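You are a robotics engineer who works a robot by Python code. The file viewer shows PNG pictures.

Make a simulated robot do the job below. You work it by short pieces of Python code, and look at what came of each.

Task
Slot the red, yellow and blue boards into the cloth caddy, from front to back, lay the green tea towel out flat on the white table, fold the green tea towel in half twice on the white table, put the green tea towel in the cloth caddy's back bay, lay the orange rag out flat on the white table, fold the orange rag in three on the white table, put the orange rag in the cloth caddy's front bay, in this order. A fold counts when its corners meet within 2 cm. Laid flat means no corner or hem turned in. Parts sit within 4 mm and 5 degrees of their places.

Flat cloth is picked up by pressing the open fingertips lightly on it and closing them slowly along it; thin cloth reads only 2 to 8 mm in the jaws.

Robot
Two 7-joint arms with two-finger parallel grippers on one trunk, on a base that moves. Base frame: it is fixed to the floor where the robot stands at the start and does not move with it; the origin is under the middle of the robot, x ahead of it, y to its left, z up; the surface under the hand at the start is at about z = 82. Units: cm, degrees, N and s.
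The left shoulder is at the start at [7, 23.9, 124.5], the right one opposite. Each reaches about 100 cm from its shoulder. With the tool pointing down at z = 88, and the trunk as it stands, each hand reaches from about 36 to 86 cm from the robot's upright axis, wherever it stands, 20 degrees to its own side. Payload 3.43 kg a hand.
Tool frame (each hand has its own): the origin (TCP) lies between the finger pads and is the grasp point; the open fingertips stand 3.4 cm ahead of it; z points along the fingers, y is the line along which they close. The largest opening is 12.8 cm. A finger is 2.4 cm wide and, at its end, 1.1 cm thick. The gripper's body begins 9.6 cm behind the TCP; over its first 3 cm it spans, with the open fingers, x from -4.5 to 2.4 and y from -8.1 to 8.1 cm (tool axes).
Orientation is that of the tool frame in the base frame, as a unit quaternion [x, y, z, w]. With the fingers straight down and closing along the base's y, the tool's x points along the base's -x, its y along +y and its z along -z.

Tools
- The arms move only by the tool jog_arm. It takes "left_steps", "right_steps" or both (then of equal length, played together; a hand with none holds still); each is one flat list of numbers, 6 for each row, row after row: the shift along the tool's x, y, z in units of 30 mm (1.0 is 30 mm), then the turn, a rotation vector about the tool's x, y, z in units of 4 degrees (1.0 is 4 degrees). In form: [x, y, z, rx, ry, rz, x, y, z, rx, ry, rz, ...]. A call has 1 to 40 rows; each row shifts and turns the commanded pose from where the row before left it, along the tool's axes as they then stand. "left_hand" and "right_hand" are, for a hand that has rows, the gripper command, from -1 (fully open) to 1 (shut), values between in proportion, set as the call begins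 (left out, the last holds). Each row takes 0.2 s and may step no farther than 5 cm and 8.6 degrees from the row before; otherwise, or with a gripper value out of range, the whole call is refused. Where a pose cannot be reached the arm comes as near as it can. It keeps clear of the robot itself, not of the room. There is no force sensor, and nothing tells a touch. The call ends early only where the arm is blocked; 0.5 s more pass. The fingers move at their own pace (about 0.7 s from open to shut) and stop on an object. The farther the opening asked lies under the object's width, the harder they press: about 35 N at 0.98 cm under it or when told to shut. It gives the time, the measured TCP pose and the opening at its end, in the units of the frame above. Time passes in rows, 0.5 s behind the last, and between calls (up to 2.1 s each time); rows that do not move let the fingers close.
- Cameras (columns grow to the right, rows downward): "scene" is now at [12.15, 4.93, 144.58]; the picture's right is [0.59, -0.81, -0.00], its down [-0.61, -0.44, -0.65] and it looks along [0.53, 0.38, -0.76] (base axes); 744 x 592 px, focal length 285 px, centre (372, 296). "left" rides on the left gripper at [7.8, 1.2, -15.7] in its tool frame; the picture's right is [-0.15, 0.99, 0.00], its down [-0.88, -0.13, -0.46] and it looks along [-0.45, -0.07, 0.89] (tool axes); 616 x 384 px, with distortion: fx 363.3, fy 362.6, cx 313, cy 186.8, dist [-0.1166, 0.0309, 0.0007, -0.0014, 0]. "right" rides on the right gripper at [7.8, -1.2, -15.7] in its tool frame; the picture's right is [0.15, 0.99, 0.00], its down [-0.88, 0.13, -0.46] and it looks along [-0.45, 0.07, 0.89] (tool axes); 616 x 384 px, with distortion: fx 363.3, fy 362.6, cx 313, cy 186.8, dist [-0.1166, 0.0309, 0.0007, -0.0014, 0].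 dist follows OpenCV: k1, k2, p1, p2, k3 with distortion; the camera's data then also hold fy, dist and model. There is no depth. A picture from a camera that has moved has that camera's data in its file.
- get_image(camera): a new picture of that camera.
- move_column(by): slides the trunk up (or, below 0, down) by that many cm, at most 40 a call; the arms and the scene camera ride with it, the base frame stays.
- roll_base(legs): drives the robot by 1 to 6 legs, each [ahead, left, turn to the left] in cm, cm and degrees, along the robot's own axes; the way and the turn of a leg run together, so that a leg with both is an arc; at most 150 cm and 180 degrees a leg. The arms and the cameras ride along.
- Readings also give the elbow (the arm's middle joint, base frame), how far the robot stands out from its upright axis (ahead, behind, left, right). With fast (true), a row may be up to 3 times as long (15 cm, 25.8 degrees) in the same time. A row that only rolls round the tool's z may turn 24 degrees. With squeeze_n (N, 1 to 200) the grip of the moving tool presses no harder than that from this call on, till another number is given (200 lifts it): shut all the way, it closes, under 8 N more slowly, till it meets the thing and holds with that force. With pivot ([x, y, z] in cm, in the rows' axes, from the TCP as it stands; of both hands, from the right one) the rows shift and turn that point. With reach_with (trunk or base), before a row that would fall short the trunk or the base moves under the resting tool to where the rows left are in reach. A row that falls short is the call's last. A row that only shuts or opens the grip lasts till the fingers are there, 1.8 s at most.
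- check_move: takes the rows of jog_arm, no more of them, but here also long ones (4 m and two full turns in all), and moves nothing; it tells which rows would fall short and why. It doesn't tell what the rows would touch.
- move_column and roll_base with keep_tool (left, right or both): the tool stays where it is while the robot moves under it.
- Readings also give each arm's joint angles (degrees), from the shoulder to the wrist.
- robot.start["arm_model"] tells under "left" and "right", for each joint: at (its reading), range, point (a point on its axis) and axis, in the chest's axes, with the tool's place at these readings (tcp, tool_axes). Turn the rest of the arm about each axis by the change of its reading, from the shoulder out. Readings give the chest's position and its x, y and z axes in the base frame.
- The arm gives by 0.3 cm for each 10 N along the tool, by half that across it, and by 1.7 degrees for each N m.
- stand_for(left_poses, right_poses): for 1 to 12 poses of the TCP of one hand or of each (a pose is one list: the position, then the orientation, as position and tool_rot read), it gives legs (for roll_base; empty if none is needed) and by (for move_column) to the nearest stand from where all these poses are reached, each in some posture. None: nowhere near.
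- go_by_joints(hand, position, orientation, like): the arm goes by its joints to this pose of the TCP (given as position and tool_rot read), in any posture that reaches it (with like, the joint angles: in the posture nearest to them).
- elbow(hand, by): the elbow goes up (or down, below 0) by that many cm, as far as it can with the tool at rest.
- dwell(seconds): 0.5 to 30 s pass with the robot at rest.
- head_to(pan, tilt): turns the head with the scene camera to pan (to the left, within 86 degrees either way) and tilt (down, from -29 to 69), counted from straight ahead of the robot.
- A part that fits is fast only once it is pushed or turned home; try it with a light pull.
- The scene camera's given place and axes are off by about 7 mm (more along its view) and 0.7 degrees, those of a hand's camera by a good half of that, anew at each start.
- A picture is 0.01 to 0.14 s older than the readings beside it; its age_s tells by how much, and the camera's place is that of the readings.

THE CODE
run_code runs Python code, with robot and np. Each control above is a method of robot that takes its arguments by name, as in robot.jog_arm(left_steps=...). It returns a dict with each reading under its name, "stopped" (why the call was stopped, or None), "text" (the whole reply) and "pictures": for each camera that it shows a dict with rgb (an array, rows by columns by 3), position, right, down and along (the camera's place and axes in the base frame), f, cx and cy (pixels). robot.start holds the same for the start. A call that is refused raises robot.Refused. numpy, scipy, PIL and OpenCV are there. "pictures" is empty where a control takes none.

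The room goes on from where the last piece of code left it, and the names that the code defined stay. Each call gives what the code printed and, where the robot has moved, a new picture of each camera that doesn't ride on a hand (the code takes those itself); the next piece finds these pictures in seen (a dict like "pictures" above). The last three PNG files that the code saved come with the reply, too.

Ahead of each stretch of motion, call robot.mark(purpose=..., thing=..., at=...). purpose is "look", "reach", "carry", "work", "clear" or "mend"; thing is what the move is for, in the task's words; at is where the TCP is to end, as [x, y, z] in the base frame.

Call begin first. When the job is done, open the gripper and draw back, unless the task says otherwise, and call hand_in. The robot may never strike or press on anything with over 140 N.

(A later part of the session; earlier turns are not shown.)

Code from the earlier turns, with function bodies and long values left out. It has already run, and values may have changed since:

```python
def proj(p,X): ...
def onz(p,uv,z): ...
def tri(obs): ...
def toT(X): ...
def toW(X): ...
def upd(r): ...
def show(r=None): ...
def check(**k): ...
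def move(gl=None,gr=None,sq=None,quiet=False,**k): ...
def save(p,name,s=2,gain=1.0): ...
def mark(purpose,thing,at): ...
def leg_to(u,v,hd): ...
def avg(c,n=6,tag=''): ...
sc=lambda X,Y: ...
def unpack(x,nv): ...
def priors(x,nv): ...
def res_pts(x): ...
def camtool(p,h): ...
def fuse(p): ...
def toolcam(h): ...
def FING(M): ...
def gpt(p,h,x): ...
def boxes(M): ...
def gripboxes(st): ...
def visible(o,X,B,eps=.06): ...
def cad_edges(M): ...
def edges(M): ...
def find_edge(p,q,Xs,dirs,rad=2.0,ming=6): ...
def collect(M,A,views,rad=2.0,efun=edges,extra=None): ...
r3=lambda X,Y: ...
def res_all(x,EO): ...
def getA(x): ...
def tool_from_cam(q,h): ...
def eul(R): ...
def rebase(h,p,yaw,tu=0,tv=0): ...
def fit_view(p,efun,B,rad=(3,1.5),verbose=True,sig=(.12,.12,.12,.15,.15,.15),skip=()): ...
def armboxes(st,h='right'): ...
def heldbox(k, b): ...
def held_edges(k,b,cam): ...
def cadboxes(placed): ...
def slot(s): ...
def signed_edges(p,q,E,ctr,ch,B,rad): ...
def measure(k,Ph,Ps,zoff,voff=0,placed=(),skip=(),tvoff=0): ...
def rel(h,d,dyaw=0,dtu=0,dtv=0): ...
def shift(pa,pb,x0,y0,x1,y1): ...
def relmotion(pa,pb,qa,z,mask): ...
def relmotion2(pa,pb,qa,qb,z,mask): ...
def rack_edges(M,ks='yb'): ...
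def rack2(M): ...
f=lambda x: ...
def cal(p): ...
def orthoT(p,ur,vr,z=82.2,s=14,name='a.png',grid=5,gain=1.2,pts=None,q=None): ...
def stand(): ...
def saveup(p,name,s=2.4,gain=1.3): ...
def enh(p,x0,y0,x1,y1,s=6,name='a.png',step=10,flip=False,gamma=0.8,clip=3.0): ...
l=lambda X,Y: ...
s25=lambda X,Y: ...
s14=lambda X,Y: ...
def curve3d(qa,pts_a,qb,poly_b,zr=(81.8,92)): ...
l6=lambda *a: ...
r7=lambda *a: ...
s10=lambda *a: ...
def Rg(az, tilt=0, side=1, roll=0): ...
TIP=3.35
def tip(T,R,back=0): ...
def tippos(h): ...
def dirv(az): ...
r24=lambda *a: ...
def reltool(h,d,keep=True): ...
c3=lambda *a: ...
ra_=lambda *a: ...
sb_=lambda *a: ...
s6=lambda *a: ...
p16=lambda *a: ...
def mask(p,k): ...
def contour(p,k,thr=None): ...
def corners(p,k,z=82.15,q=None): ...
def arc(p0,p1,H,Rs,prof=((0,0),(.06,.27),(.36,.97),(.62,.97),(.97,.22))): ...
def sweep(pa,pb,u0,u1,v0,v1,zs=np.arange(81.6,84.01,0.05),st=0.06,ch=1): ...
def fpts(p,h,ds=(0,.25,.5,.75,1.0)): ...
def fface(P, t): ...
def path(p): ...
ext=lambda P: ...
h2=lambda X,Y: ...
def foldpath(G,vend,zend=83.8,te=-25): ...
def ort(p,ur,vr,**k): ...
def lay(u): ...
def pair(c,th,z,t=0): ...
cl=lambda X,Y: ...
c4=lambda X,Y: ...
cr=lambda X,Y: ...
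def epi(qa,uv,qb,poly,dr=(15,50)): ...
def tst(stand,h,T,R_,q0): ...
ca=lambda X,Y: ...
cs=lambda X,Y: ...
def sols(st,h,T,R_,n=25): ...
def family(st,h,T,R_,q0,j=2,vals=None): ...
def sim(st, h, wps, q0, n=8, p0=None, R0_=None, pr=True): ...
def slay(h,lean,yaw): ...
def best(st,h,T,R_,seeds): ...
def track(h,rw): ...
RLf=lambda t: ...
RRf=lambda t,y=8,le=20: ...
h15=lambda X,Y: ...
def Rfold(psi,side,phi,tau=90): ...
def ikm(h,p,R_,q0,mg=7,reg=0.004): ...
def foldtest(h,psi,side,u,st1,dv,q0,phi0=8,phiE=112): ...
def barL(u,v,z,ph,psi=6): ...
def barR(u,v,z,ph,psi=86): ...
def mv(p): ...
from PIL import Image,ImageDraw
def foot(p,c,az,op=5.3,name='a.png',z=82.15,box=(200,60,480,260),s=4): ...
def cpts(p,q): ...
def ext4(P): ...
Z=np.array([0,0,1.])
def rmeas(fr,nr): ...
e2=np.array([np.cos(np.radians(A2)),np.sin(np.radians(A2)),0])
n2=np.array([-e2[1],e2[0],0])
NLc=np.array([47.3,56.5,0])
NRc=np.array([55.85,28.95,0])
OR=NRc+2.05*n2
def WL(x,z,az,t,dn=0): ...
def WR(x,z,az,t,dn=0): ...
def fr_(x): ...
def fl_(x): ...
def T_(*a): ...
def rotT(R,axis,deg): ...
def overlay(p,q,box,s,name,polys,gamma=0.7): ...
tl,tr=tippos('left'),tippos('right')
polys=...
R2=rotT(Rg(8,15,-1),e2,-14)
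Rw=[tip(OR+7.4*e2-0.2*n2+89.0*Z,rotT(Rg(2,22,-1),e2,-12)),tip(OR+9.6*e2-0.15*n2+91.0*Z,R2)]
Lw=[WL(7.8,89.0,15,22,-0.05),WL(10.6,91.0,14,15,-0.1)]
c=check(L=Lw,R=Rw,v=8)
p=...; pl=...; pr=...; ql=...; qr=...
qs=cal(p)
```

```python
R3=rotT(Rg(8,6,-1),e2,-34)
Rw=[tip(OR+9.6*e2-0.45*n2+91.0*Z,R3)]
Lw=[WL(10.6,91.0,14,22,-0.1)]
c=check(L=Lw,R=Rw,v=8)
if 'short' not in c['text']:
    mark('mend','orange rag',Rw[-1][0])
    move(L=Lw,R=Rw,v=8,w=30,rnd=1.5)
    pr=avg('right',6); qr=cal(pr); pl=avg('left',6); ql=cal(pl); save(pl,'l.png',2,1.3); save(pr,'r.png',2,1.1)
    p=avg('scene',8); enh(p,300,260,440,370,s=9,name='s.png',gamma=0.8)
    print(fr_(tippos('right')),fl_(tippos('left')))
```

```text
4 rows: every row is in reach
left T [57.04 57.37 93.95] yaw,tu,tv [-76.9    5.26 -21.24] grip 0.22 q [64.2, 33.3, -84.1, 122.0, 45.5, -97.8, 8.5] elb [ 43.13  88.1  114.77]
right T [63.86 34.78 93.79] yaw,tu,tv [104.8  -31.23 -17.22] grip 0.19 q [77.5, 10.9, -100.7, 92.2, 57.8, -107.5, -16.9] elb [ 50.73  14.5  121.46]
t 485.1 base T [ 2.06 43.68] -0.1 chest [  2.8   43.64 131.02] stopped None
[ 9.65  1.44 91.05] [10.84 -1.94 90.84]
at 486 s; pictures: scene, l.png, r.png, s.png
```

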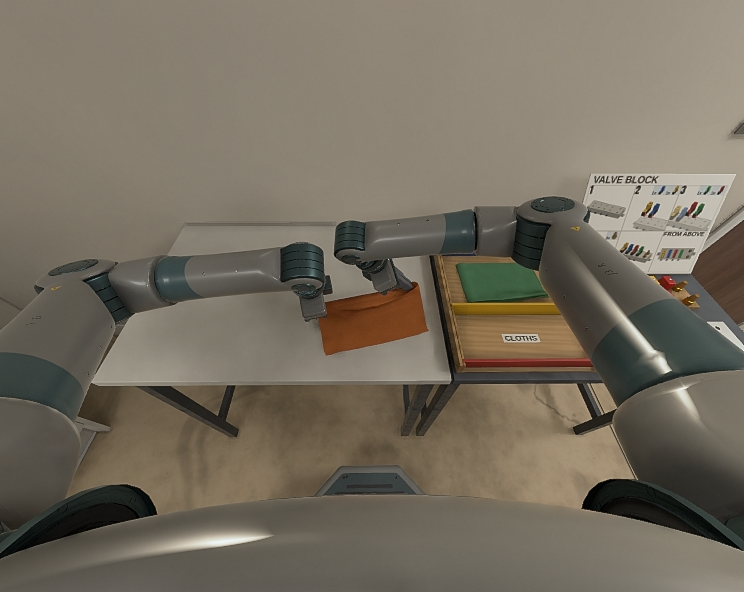

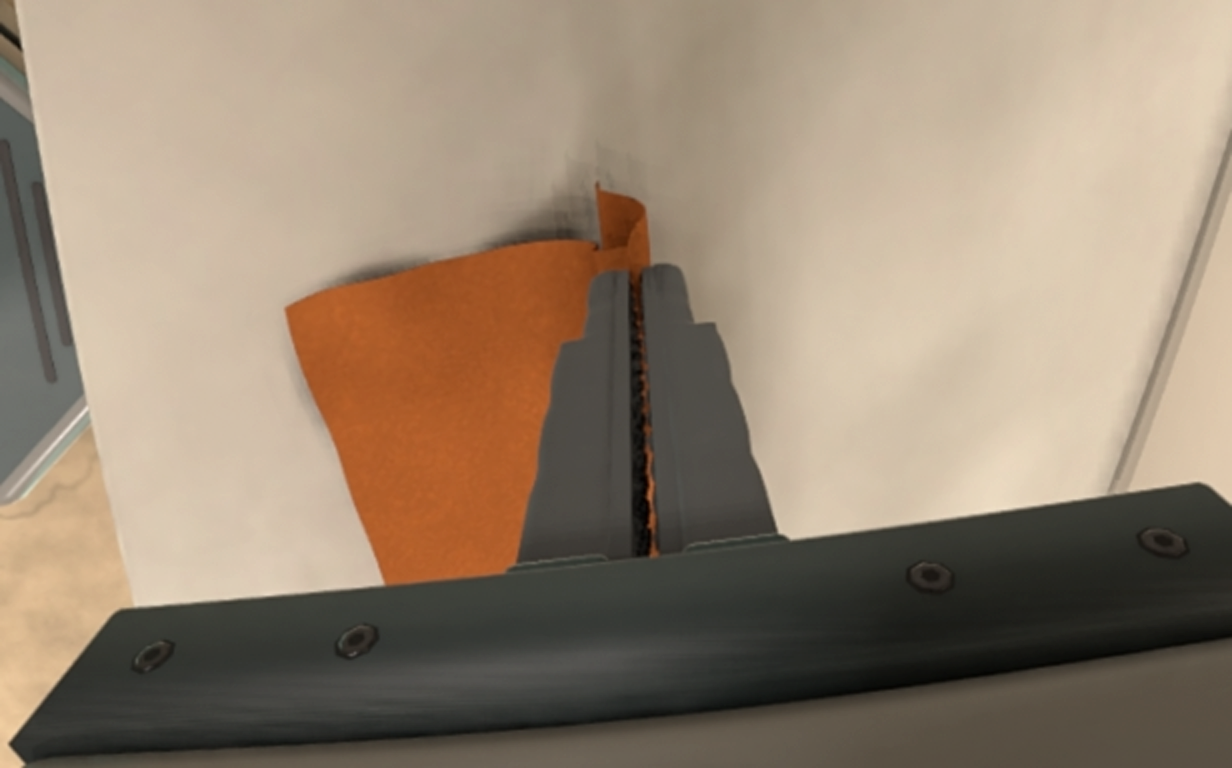

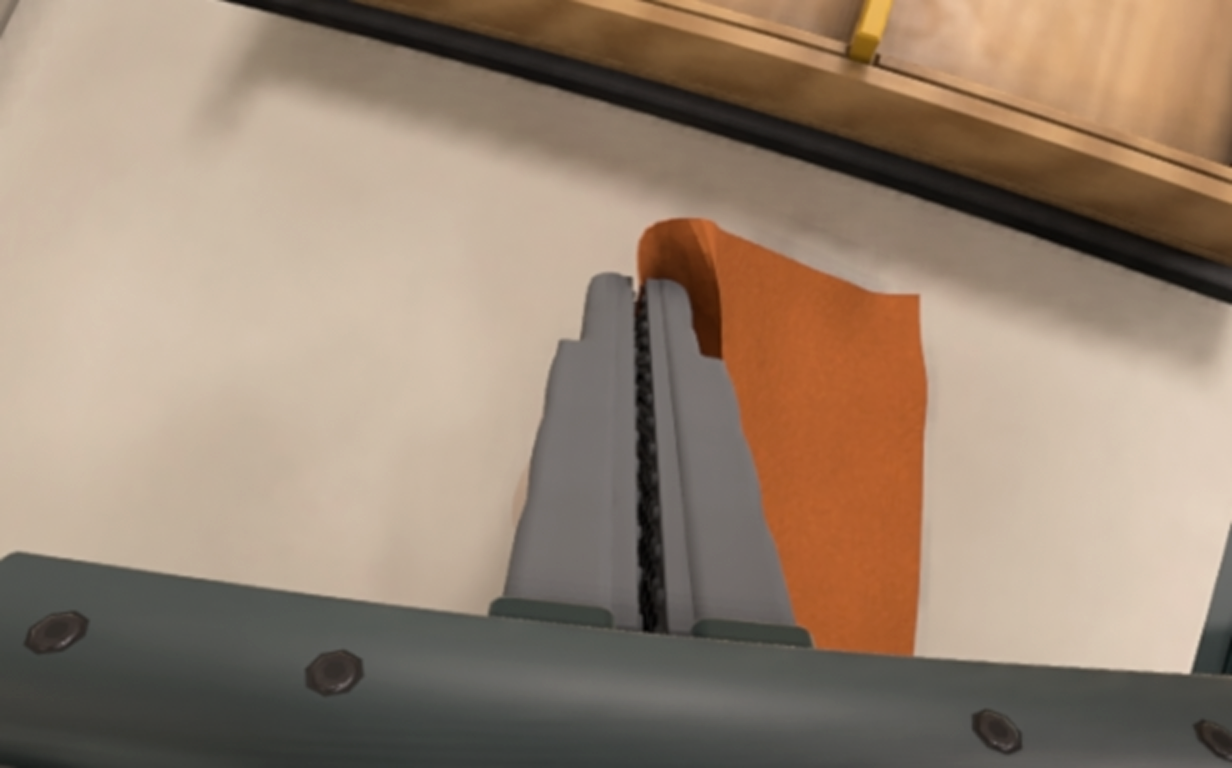

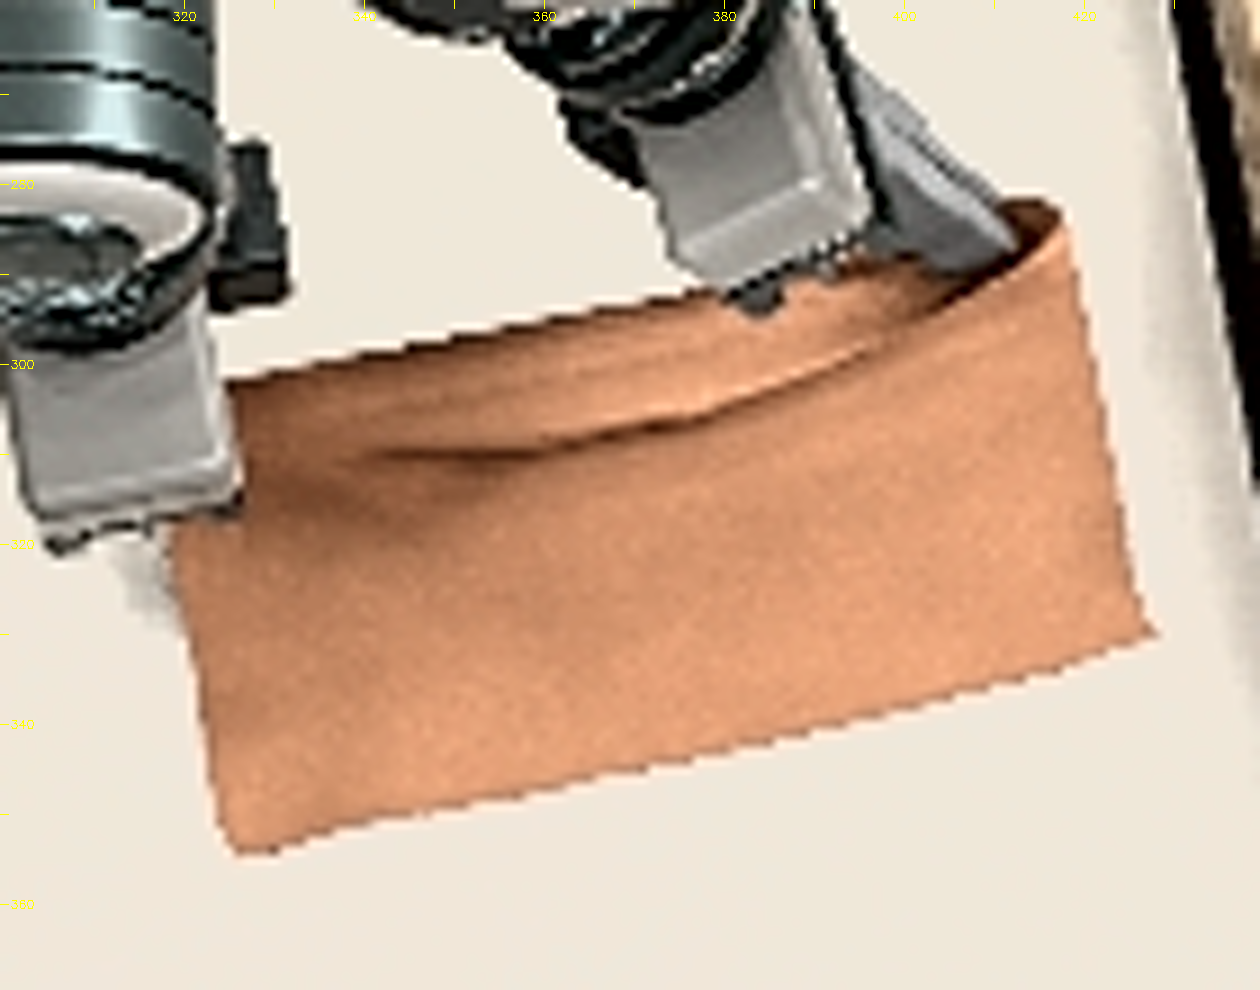

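```python
pr=avg('right',6); qr=cal(pr); pl=avg('left',6); ql=cal(pl); print(pr['spread'])
enh(pr,230,90,400,330,s=5,name='r.png',gamma=0.7)
p=avg('scene',8); qs=cal(p); enh(p,350,262,440,330,s=13,name='s.png',gamma=0.7)
print('cam',fr_(toT(qr['position'])))
print('NR',fr_(toT(onz(qr,[h2(919,295)],82.2)[0])),'NL',fl_(toT(onz(ql,[h2(285,309)],82.2)[0])))
for z in (83,85,87,89): print(z,fr_(toT(onz(qr,[h2(513,495)],z)[0])))
```

```text
(np.float64(7.105427357601002e-15), np.float64(5.759017612674337))
cam [  7.97   5.38 109.95]
NR [-0.72 -1.81 82.2 ] NL [ 0.84 -1.43 82.2 ]
83 [14.38  6.7  83.  ]
85 [13.9  6.6 85. ]
87 [13.43  6.51 87.  ]
89 [12.95  6.41 89.  ]
at 486 s; pictures: r.png, s.png
```

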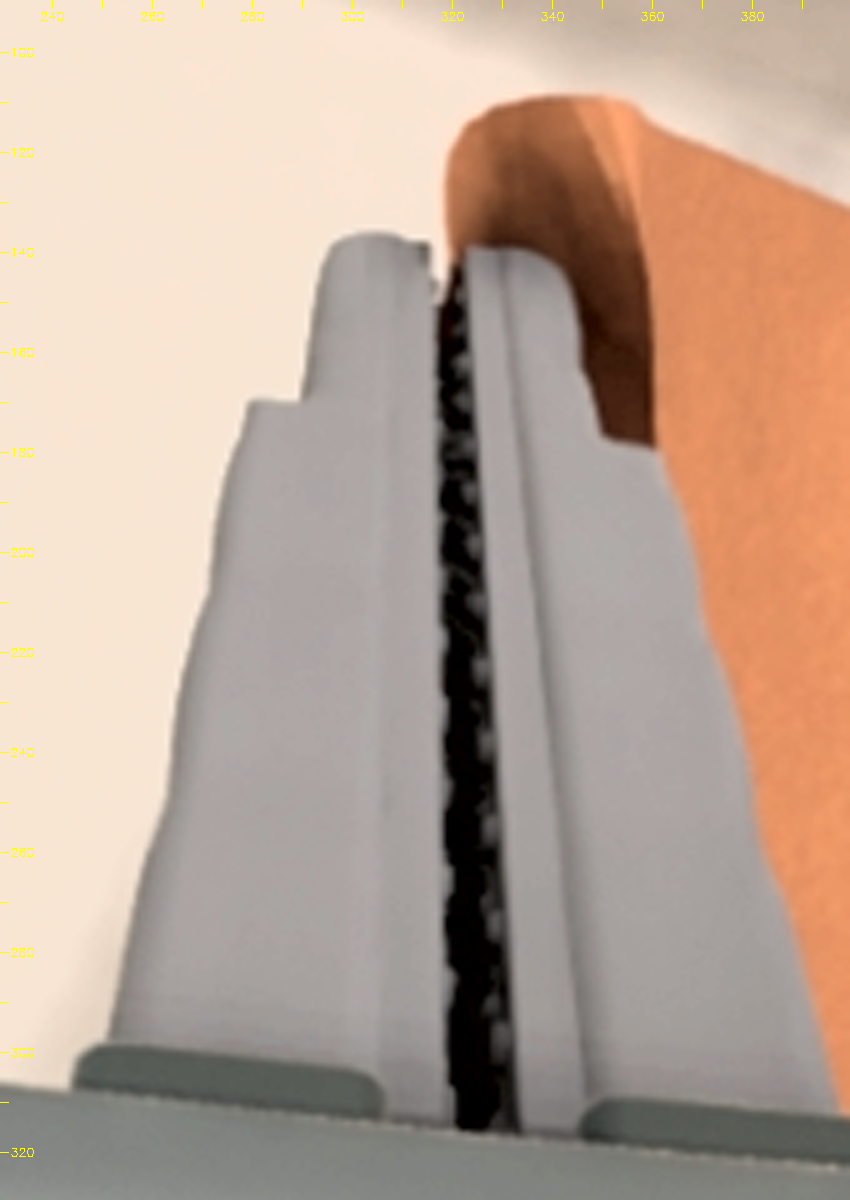

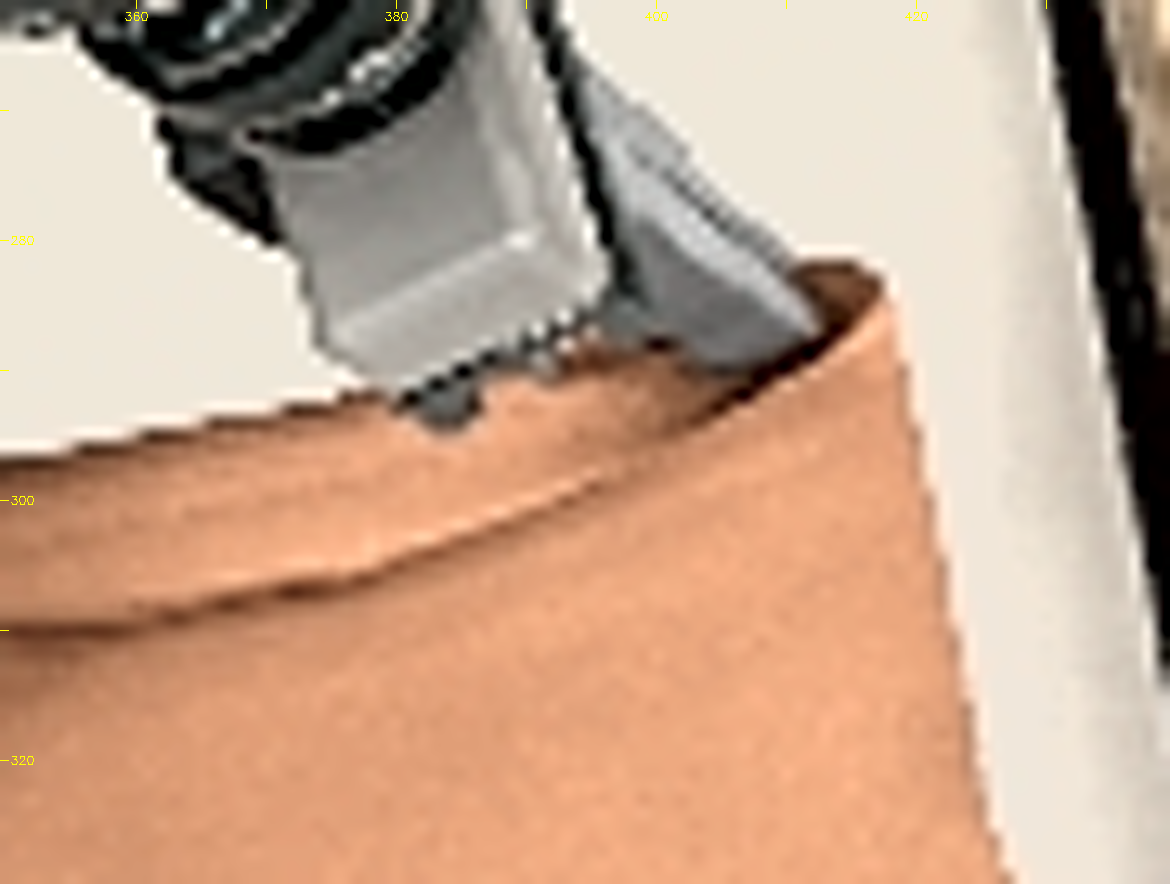

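```python
VC=43.7
Lw=[WL(9.5,95.5,9,16,0),tip([55.0,VC+12.5,101.0],Rg(0,10))]
Rw=[tip(OR+7.0*e2-0.1*n2+95.5*Z,rotT(Rg(5,8,-1),e2,-18)),tip([55.0,VC-12.4,101.0],rotT(Rg(0,10,-1),[1,0,0],-4))]
print([w[0].round(1) for w in Lw],[w[0].round(1) for w in Rw])
print(np.linalg.norm(tippos('left')-tippos('right')),np.linalg.norm(tippos('left') -tippos('right')))
for a,b in zip(Lw,Rw): print(np.linalg.norm(a[0]+toT(a[1][:,2])*TIP-b[0]-toT(b[1][:,2])*TIP))
c=check(L=Lw,R=Rw,v=14,rnd=3)
```

```text
[array([56. , 57.3, 98.7]), array([ 54.4,  56.2, 104.3])] [array([61.3, 33.7, 98.6]), array([ 54.4,  31.5, 104.3])]
25.47001096456774 25.47001096456774
25.173997333716805
24.9
8 rows: every row is in reach
at 486 s; pictures: scene
```

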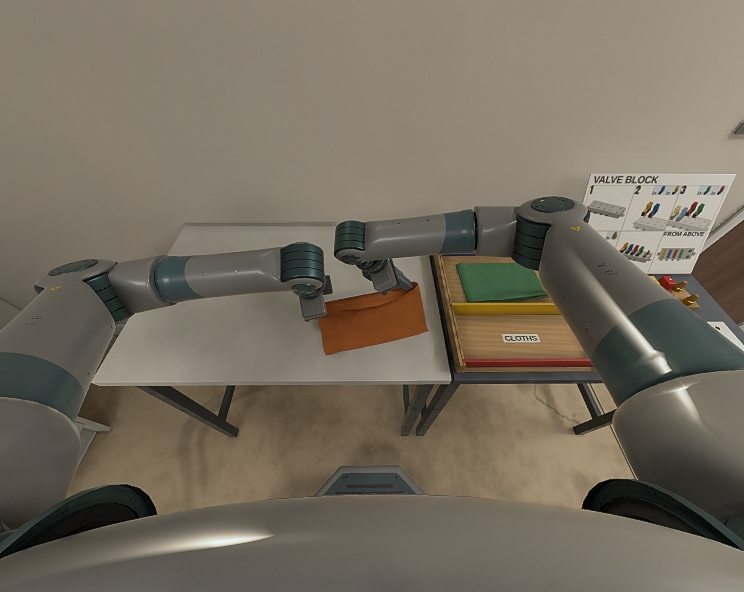

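```python
mark('mend','orange rag',[39,VC,104.3])
move(L=Lw,R=Rw,v=14,rnd=3,quiet=True)
upd(robot.roll_base(legs=[leg_to(-13.4,43.7,0)])); show()
print(tippos('left'),tippos('right'))
pr=avg('right',4); pl=avg('left',4); save(pl,'l.png',1.5,1.3); save(pr,'r.png',1.5,1.1)
p=avg('scene',4); enh(p,290,240,450,380,s=8,name='s.png',gamma=0.8)
```

```text
left T [ 38.92  55.95 104.34] yaw,tu,tv [-90.26   0.12  -9.78] grip 0.22 q [73.7, 33.8, -75.7, 124.0, 71.2, -101.3, -4.6] elb [ 29.81  88.56 121.64]
right T [ 38.67  31.21 104.16] yaw,tu,tv [ 90.51  -3.93 -10.27] grip 0.19 q [84.9, 32.8, -90.0, 123.8, 74.5, -94.2, 0.2] elb [ 31.17  -0.77 127.91]
t 490.8 base T [-13.22  43.44] -0.2 chest [-12.78  43.72 131.21] stopped None
[ 39.49  55.96 101.04] [ 39.27  30.98 100.87]
at 494 s; pictures: scene, l.png, r.png, s.png
```

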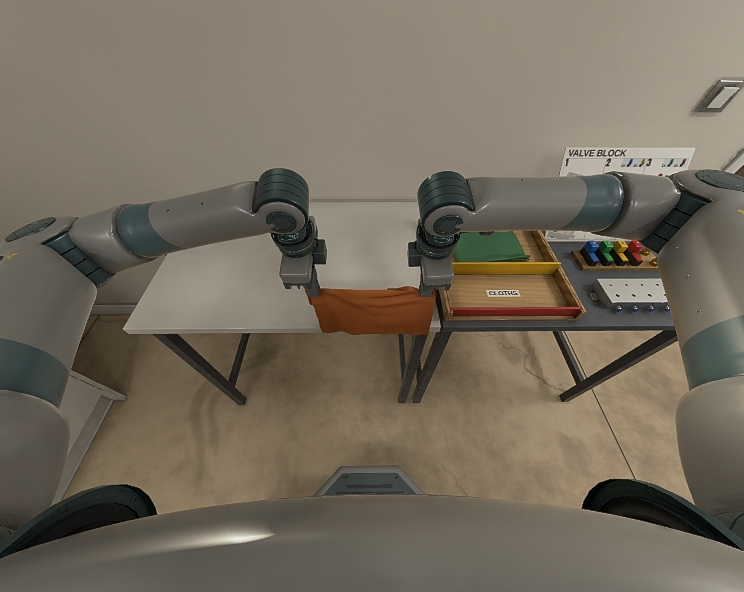

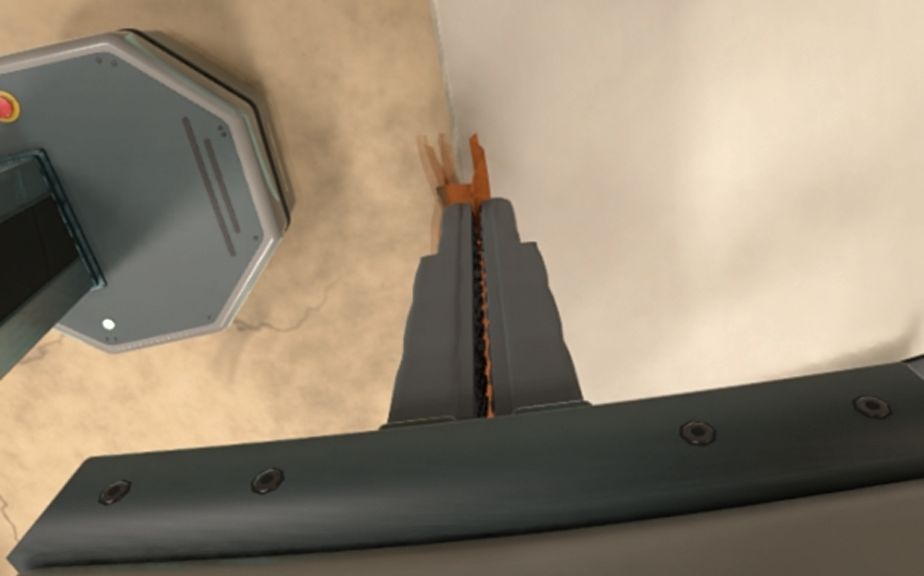

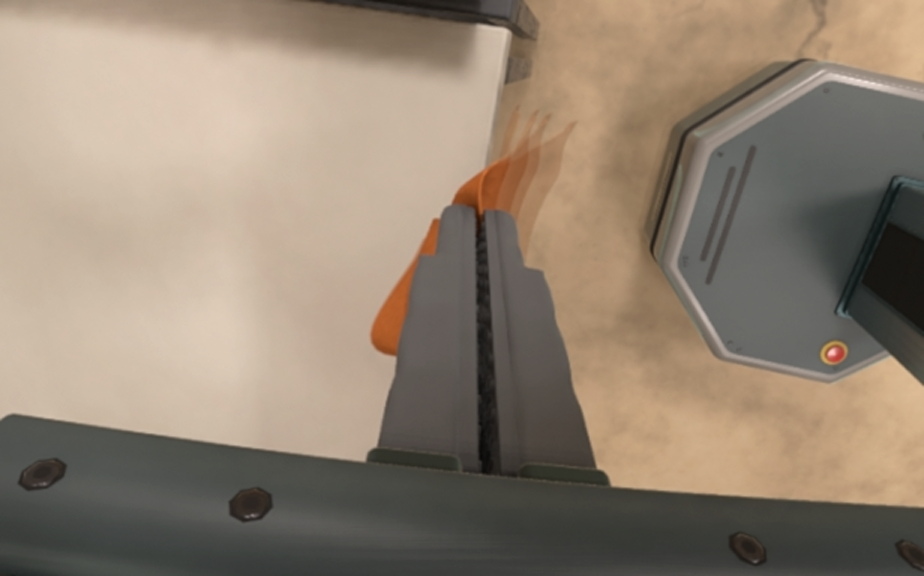

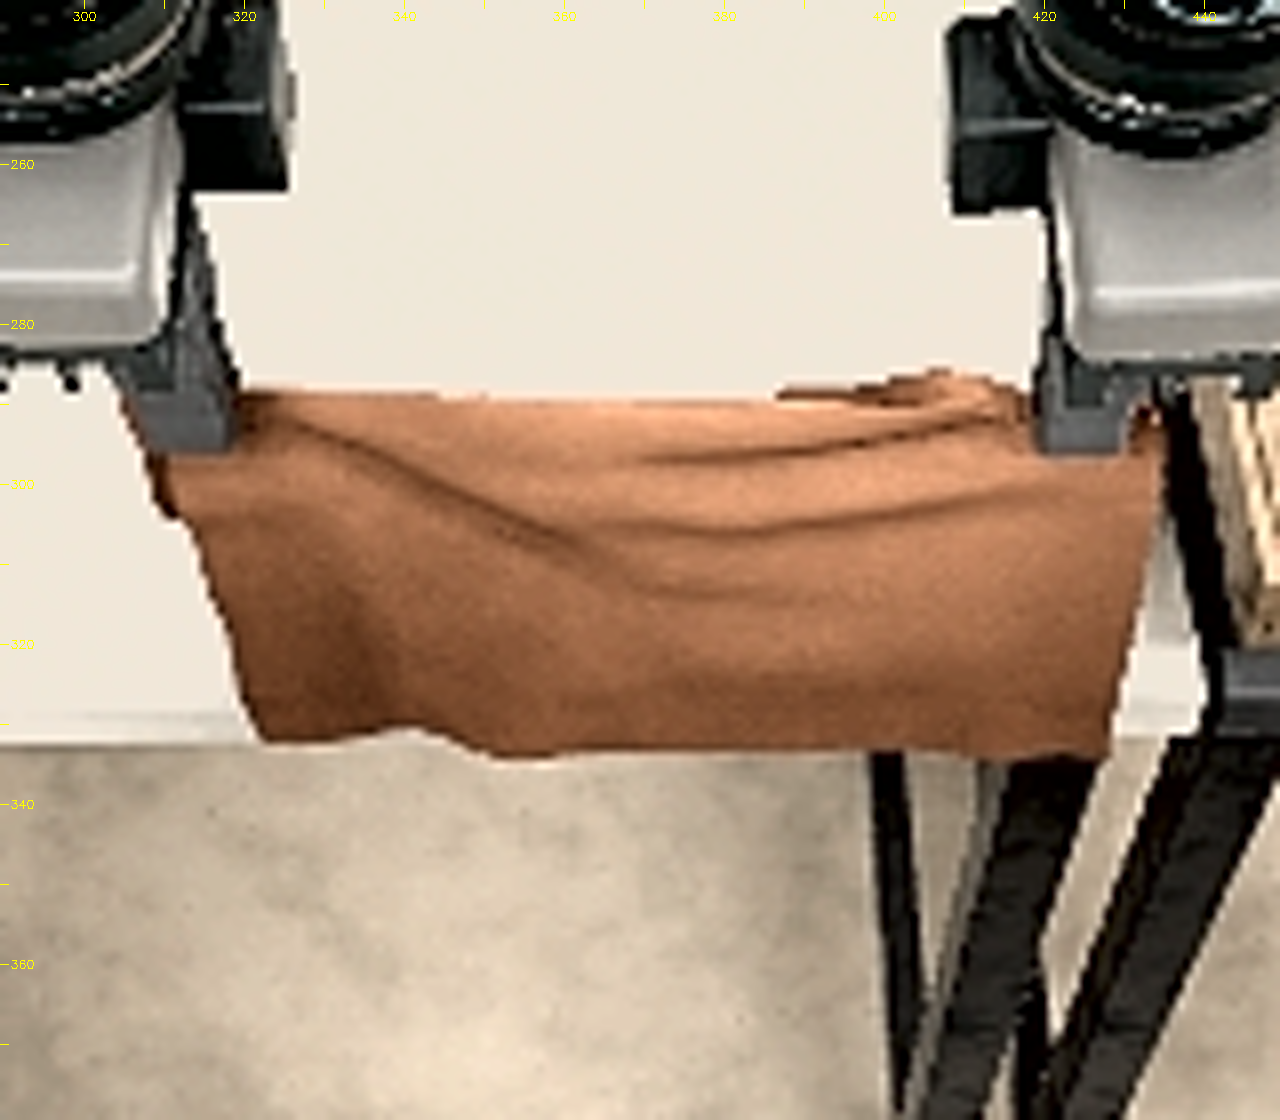

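```python
def PL(u,z,t=10,dv=0): return tip([u,VC+12.45+dv,z],Rg(0,t))
def PR(u,z,t=10,dv=0,roll=-4): return tip([u,VC-12.45+dv,z],rotT(Rg(0,t,-1),[1,0,0],roll))
Lw=[PL(38.6,95.3),PL(44,93.8),PL(50,91.6),PL(53.3,89.8)]
Rw=[PR(38.6,95.0),PR(44,93.5),PR(49.6,91.4),PR(52.7,89.8)]
c=check(L=Lw,R=Rw,v=12,rnd=2)
if 'short' not in c['text']:
    mark('mend','orange rag',(Lw[-1][0]+Rw[-1][0])/2)
    move(L=Lw,R=Rw,v=11,rnd=2)
    pr=avg('right',4); pl=avg('left',4); qr=cal(pr); ql=cal(pl); save(pl,'l.png',2,1.3); save(pr,'r.png',2,1.1)
    p=avg('scene',4); qs=cal(p); enh(p,290,250,450,360,s=8,name='s.png',gamma=0.8)
```

```text
11 rows: every row is in reach
left T [52.69 56.17 93.19] yaw,tu,tv [-90.44   0.24 -10.12] grip 0.22 q [68.1, 28.1, -79.6, 93.9, 61.3, -86.7, -26.1] elb [ 30.62  85.12 117.25]
right T [52.14 31.5  93.22] yaw,tu,tv [ 90.77  -4.07 -10.27] grip 0.19 q [77.2, 26.4, -93.7, 93.8, 66.6, -81.6, -20.2] elb [ 32.12   3.44 122.38]
t 496.4 base T [-13.22  43.44] -0.2 chest [-12.82  43.7  131.42] stopped None
at 497 s; pictures: scene, l.png, r.png, s.png
```

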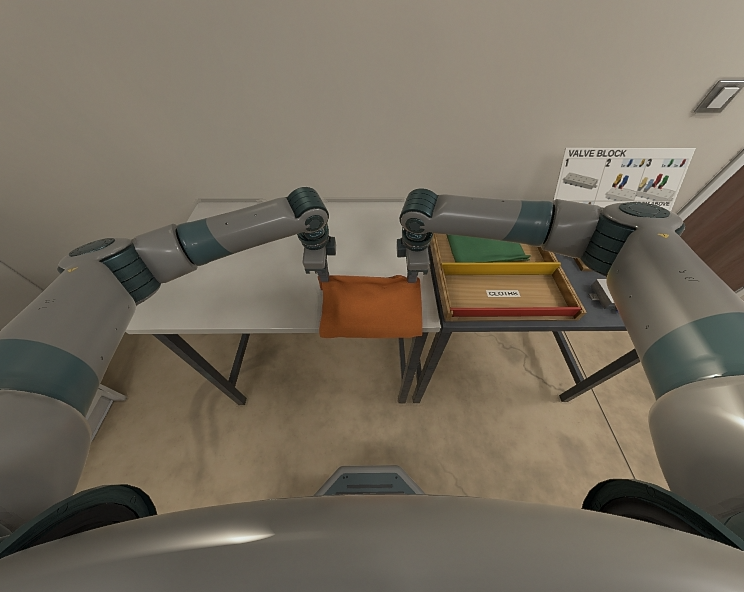

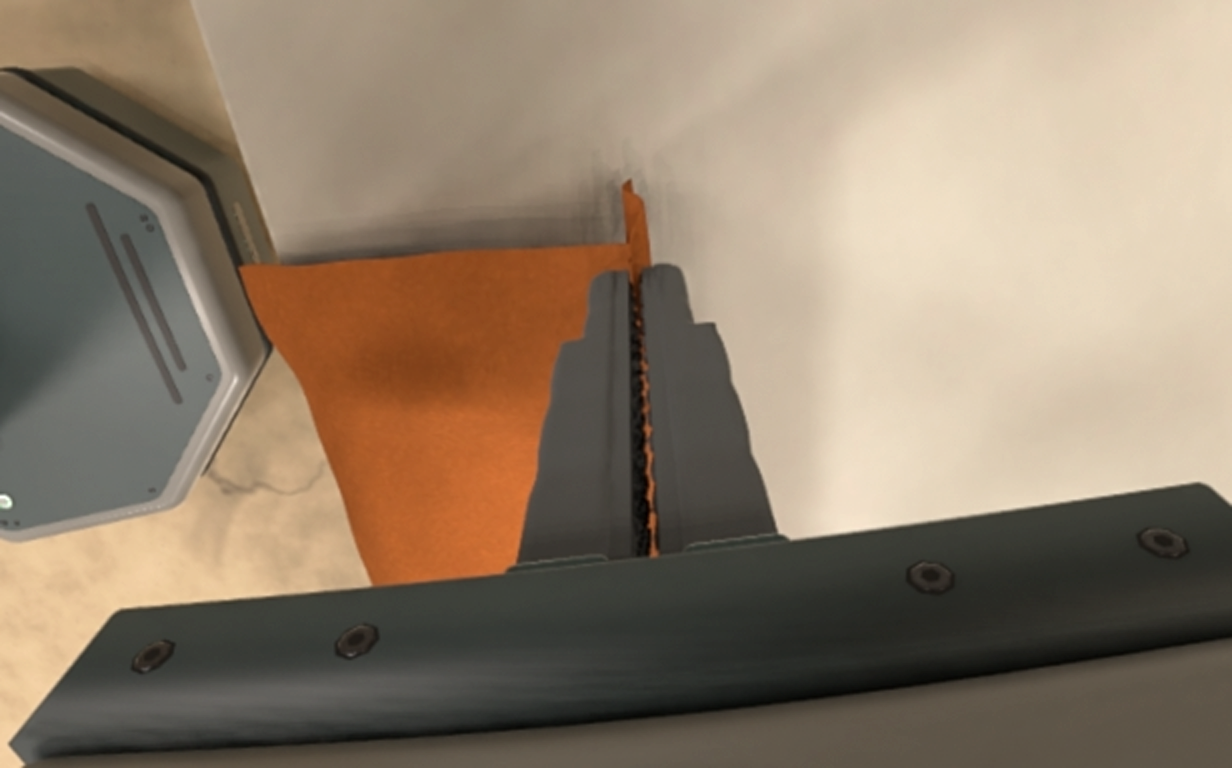

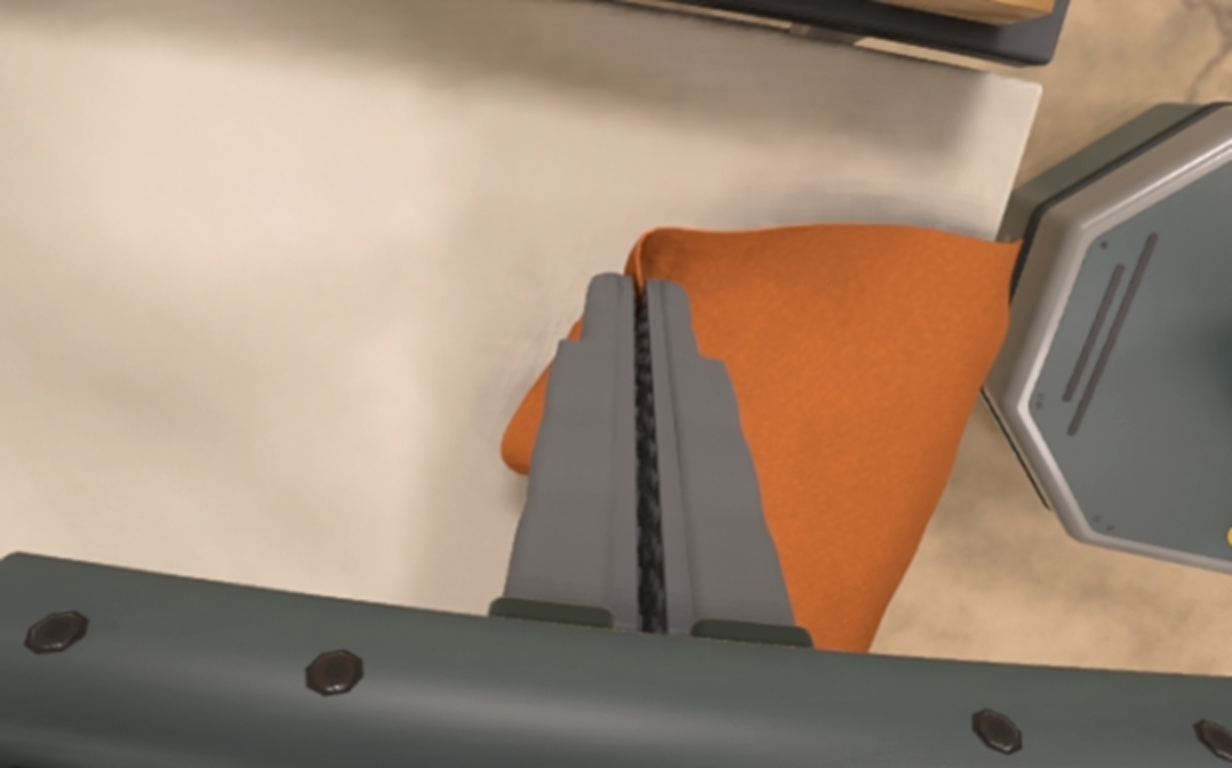

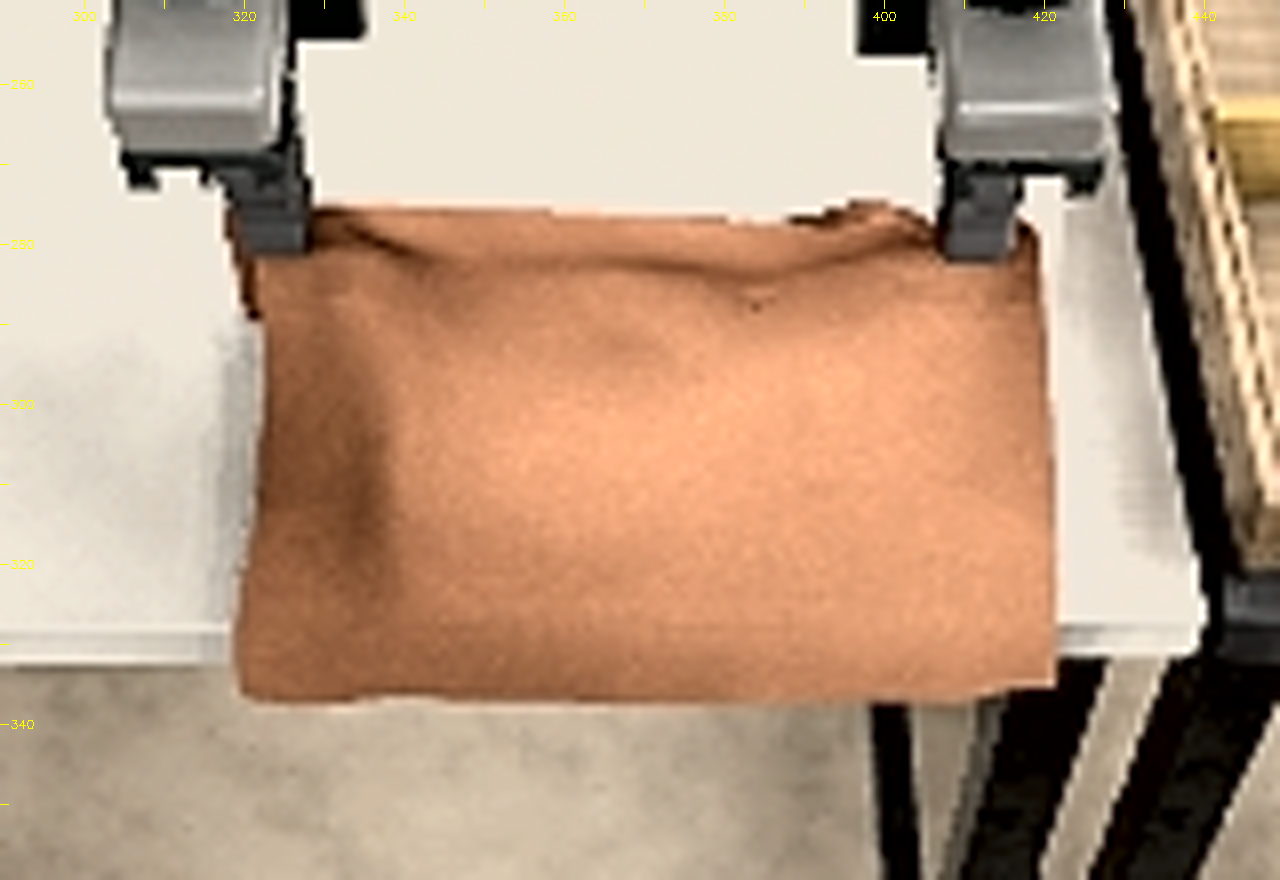

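```python
x,r=tri([(ql,h2(240,266)),(qs,(319.3,336))]); print('NL',toT(x).round(2),r)
x,r=tri([(qr,h2(1022,240)),(qs,(421.5,335))]); print('NR',toT(x).round(2),r)
print('edge L',toT(onz(ql,[h2(277,263)],82.0)[0]).round(2),'edge R',toT(onz(qr,[h2(998,238)],82.0)[0]).round(2))
print('scene edge',toT(onz(qs,[(305,328.3),(430,327.5)],82.0)[0]).round(2))
print(tippos('left'),tippos('right'))
```

```text
NL [39.64 57.48 80.45] [0.01, 0.01]
NR [39.9  28.38 80.13] [0.03, 0.03]
edge L [41.56 57.64 82.  ] edge R [41.45 28.3  82.  ]
scene edge [41.28 61.44 82.  ]
[53.28 56.18 89.89] [52.74 31.27 89.93]
at 497 s; pictures: none, as the robot has not moved
```

```python
Lw=[PL(54.8,87.4),PL(55.7,84.8)]; Rw=[PR(54.3,87.4),PR(55.3,84.8)]
vL,vR=55.85,30.05
def SL(u,z,t,v=None): return tip([u,vL if v is None else v,z],Rg(0,t))
def SR(u,z,t,v=None): return tip([u,vR if v is None else v,z],Rg(0,t,-1))
L2=[PL(55.2,89.5,14)]; R2=[PR(54.8,89.5,14)]
L3=[SL(45,92,45),SL(36.0,87,78),SL(36.3,82.2,88)]; R3=[SR(45,92,45),SR(36.0,87,78),SR(36.3,82.2,88)]
c=check(L=Lw+L2+L3,R=Rw+R2+R3,v=18,rnd=3)
if 'short' not in c['text']:
    mark('mend','orange rag',(Lw[-1][0]+Rw[-1][0])/2)
    move(L=Lw,R=Rw,v=8,rnd=2,quiet=True)
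    mark('clear','orange rag',(L2[-1][0]+R2[-1][0])/2)
    move(L=L2,R=R2,gl=3.4,gr=3.4,v=9,keep=True)
    pr=avg('right',4); pl=avg('left',4); qr=cal(pr); ql=cal(pl); save(pl,'l.png',2,1.3); save(pr,'r.png',2,1.1)
    p=avg('scene',4); qs=cal(p); enh(p,290,250,450,360,s=8,name='s.png',gamma=0.8)
```

```text
16 rows: every row is in reach
left T [54.53 56.19 92.74] yaw,tu,tv [-89.68  -0.35 -14.16] grip 3.42 q [68.1, 28.3, -80.4, 93.1, 57.9, -83.3, -25.6] elb [ 30.44  84.68 116.81]
right T [53.8  31.51 92.81] yaw,tu,tv [ 90.73  -3.72 -13.89] grip 3.42 q [77.2, 26.4, -94.5, 93.3, 63.0, -79.1, -19.5] elb [ 32.2    3.55 122.13]
t 499.9 base T [-13.21  43.44] -0.2 chest [-12.78  43.61 131.15] stopped None
at 500 s; pictures: scene, l.png, r.png, s.png
```

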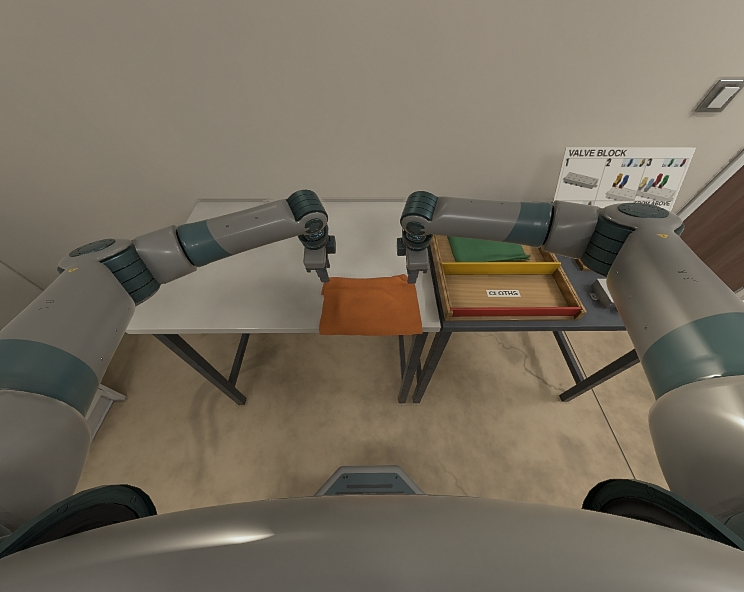

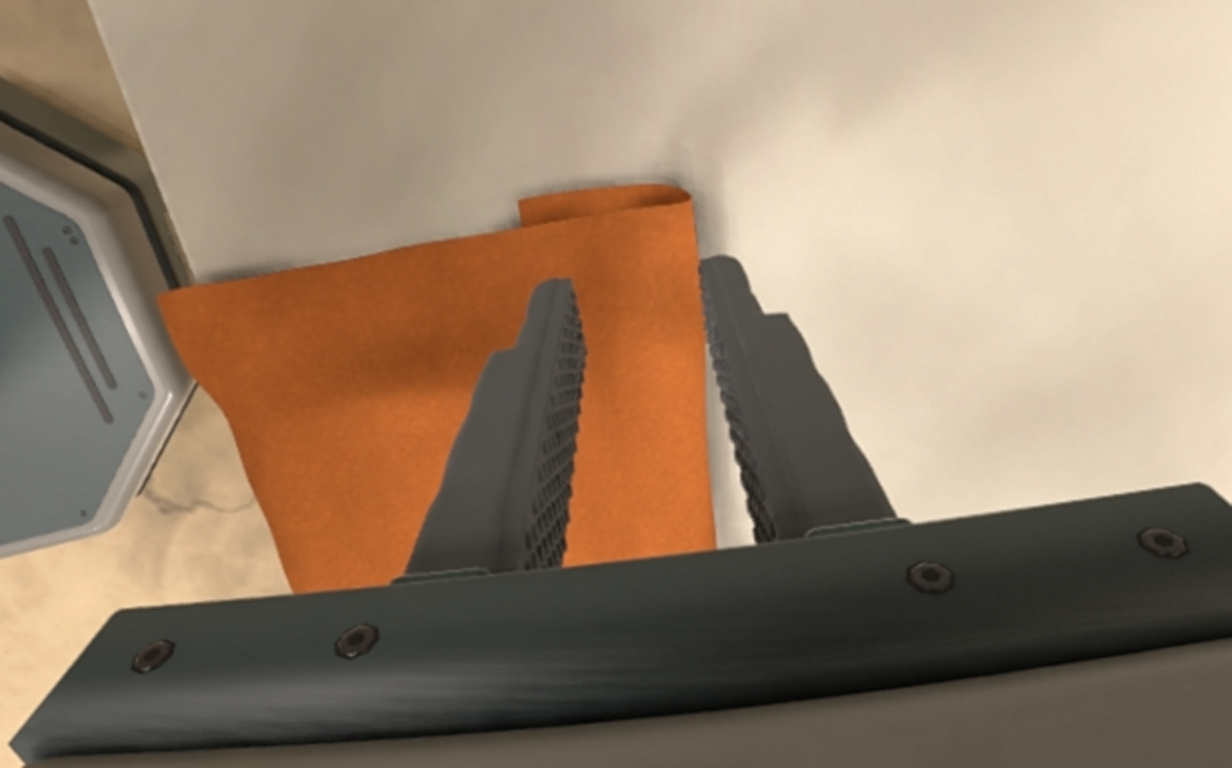

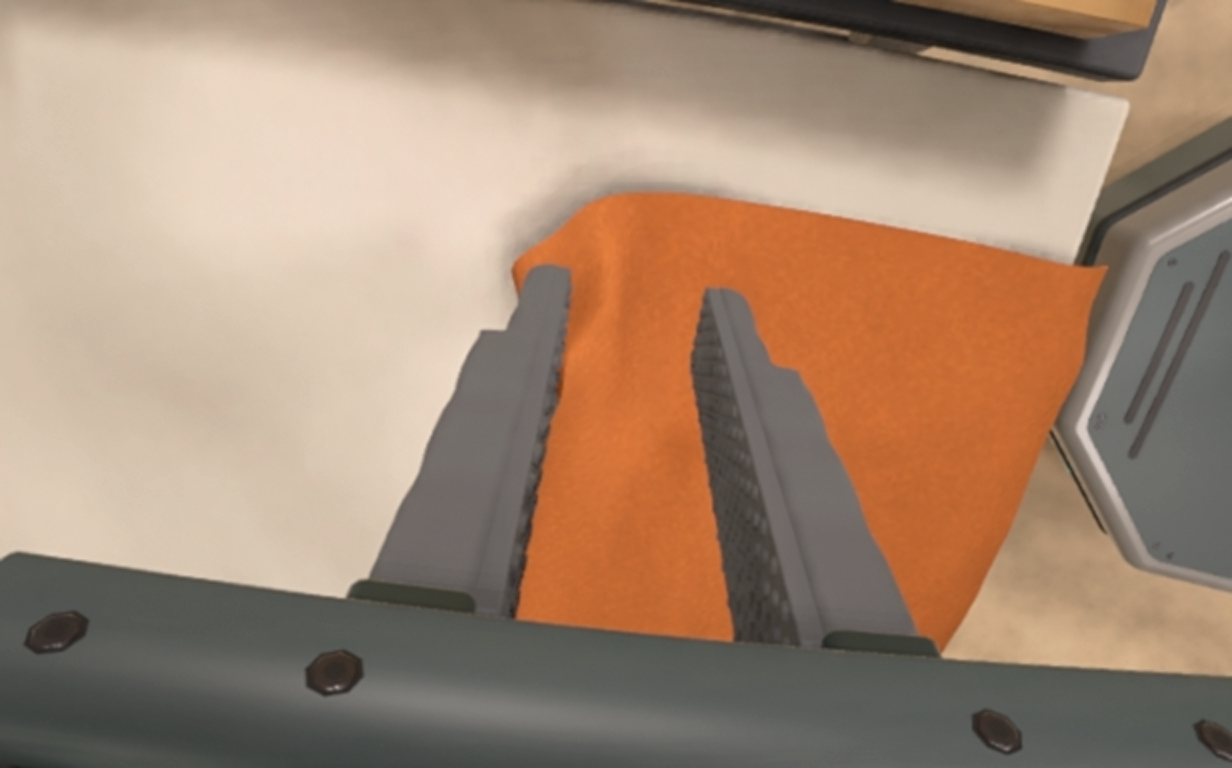

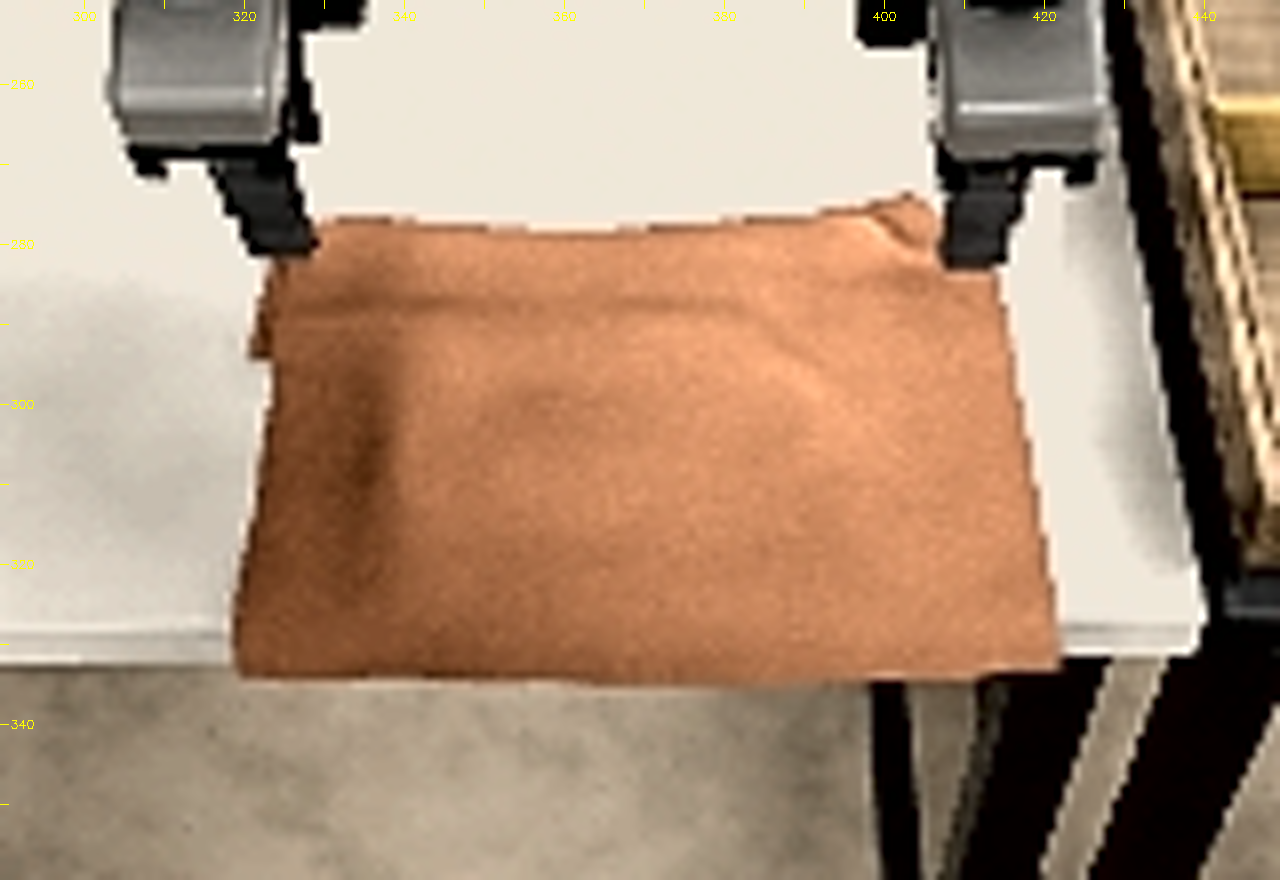

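```python
x,r=tri([(ql,h2(158,295)),(qs,(319.2,333.6))]); print('NL',toT(x).round(2),r); cL=toT(x)
x,r=tri([(qr,h2(1107,266)),(qs,(422,332.4))]); print('NR',toT(x).round(2),r); cR=toT(x)
vL=cL[1]-1.65; vR=cR[1]+1.65
L3=[SL(45,92,45),SL(36.0,87,78),SL(37.5,82.2,88)]; R3=[SR(45,92,45),SR(36.0,87,78),SR(37.5,82.2,88)]
c=check(L=L3,R=R3,v=20,rnd=3)
if 'short' not in c['text']:
    mark('reach','orange rag',[37.7,(vL+vR)/2,82.3])
    move(L=L3,R=R3,gl=6.2,gr=6.2,v=20,rnd=3)
    pr=avg('right',4); pl=avg('left',4); qr=cal(pr); ql=cal(pl); save(pl,'l.png',2,1.3); save(pr,'r.png',2,1.1)
    print(tippos('left'),tippos('right'))
```

```text
NL [39.88 57.4  81.27] [0.02, 0.02]
NR [40.04 28.4  81.25] [0.03, 0.03]
13 rows: every row is in reach
left T [33.95 55.72 82.46] yaw,tu,tv [-90.17   0.17 -87.94] grip 6.22 q [31.8, 29.5, -107.9, 105.2, -61.8, -97.4, 20.5] elb [13.05 86.33 97.8 ]
right T [34.19 29.84 82.35] yaw,tu,tv [ 90.28   0.28 -87.79] grip 6.19 q [34.6, 31.2, -111.4, 106.1, -60.7, -98.1, 23.0] elb [14.09  0.16 99.06]
t 503.1 base T [-13.21  43.44] -0.2 chest [-13.01  43.72 131.27] stopped None
[37.3  55.73 82.34] [37.53 29.85 82.22]
at 503 s; pictures: scene, l.png, r.png
```

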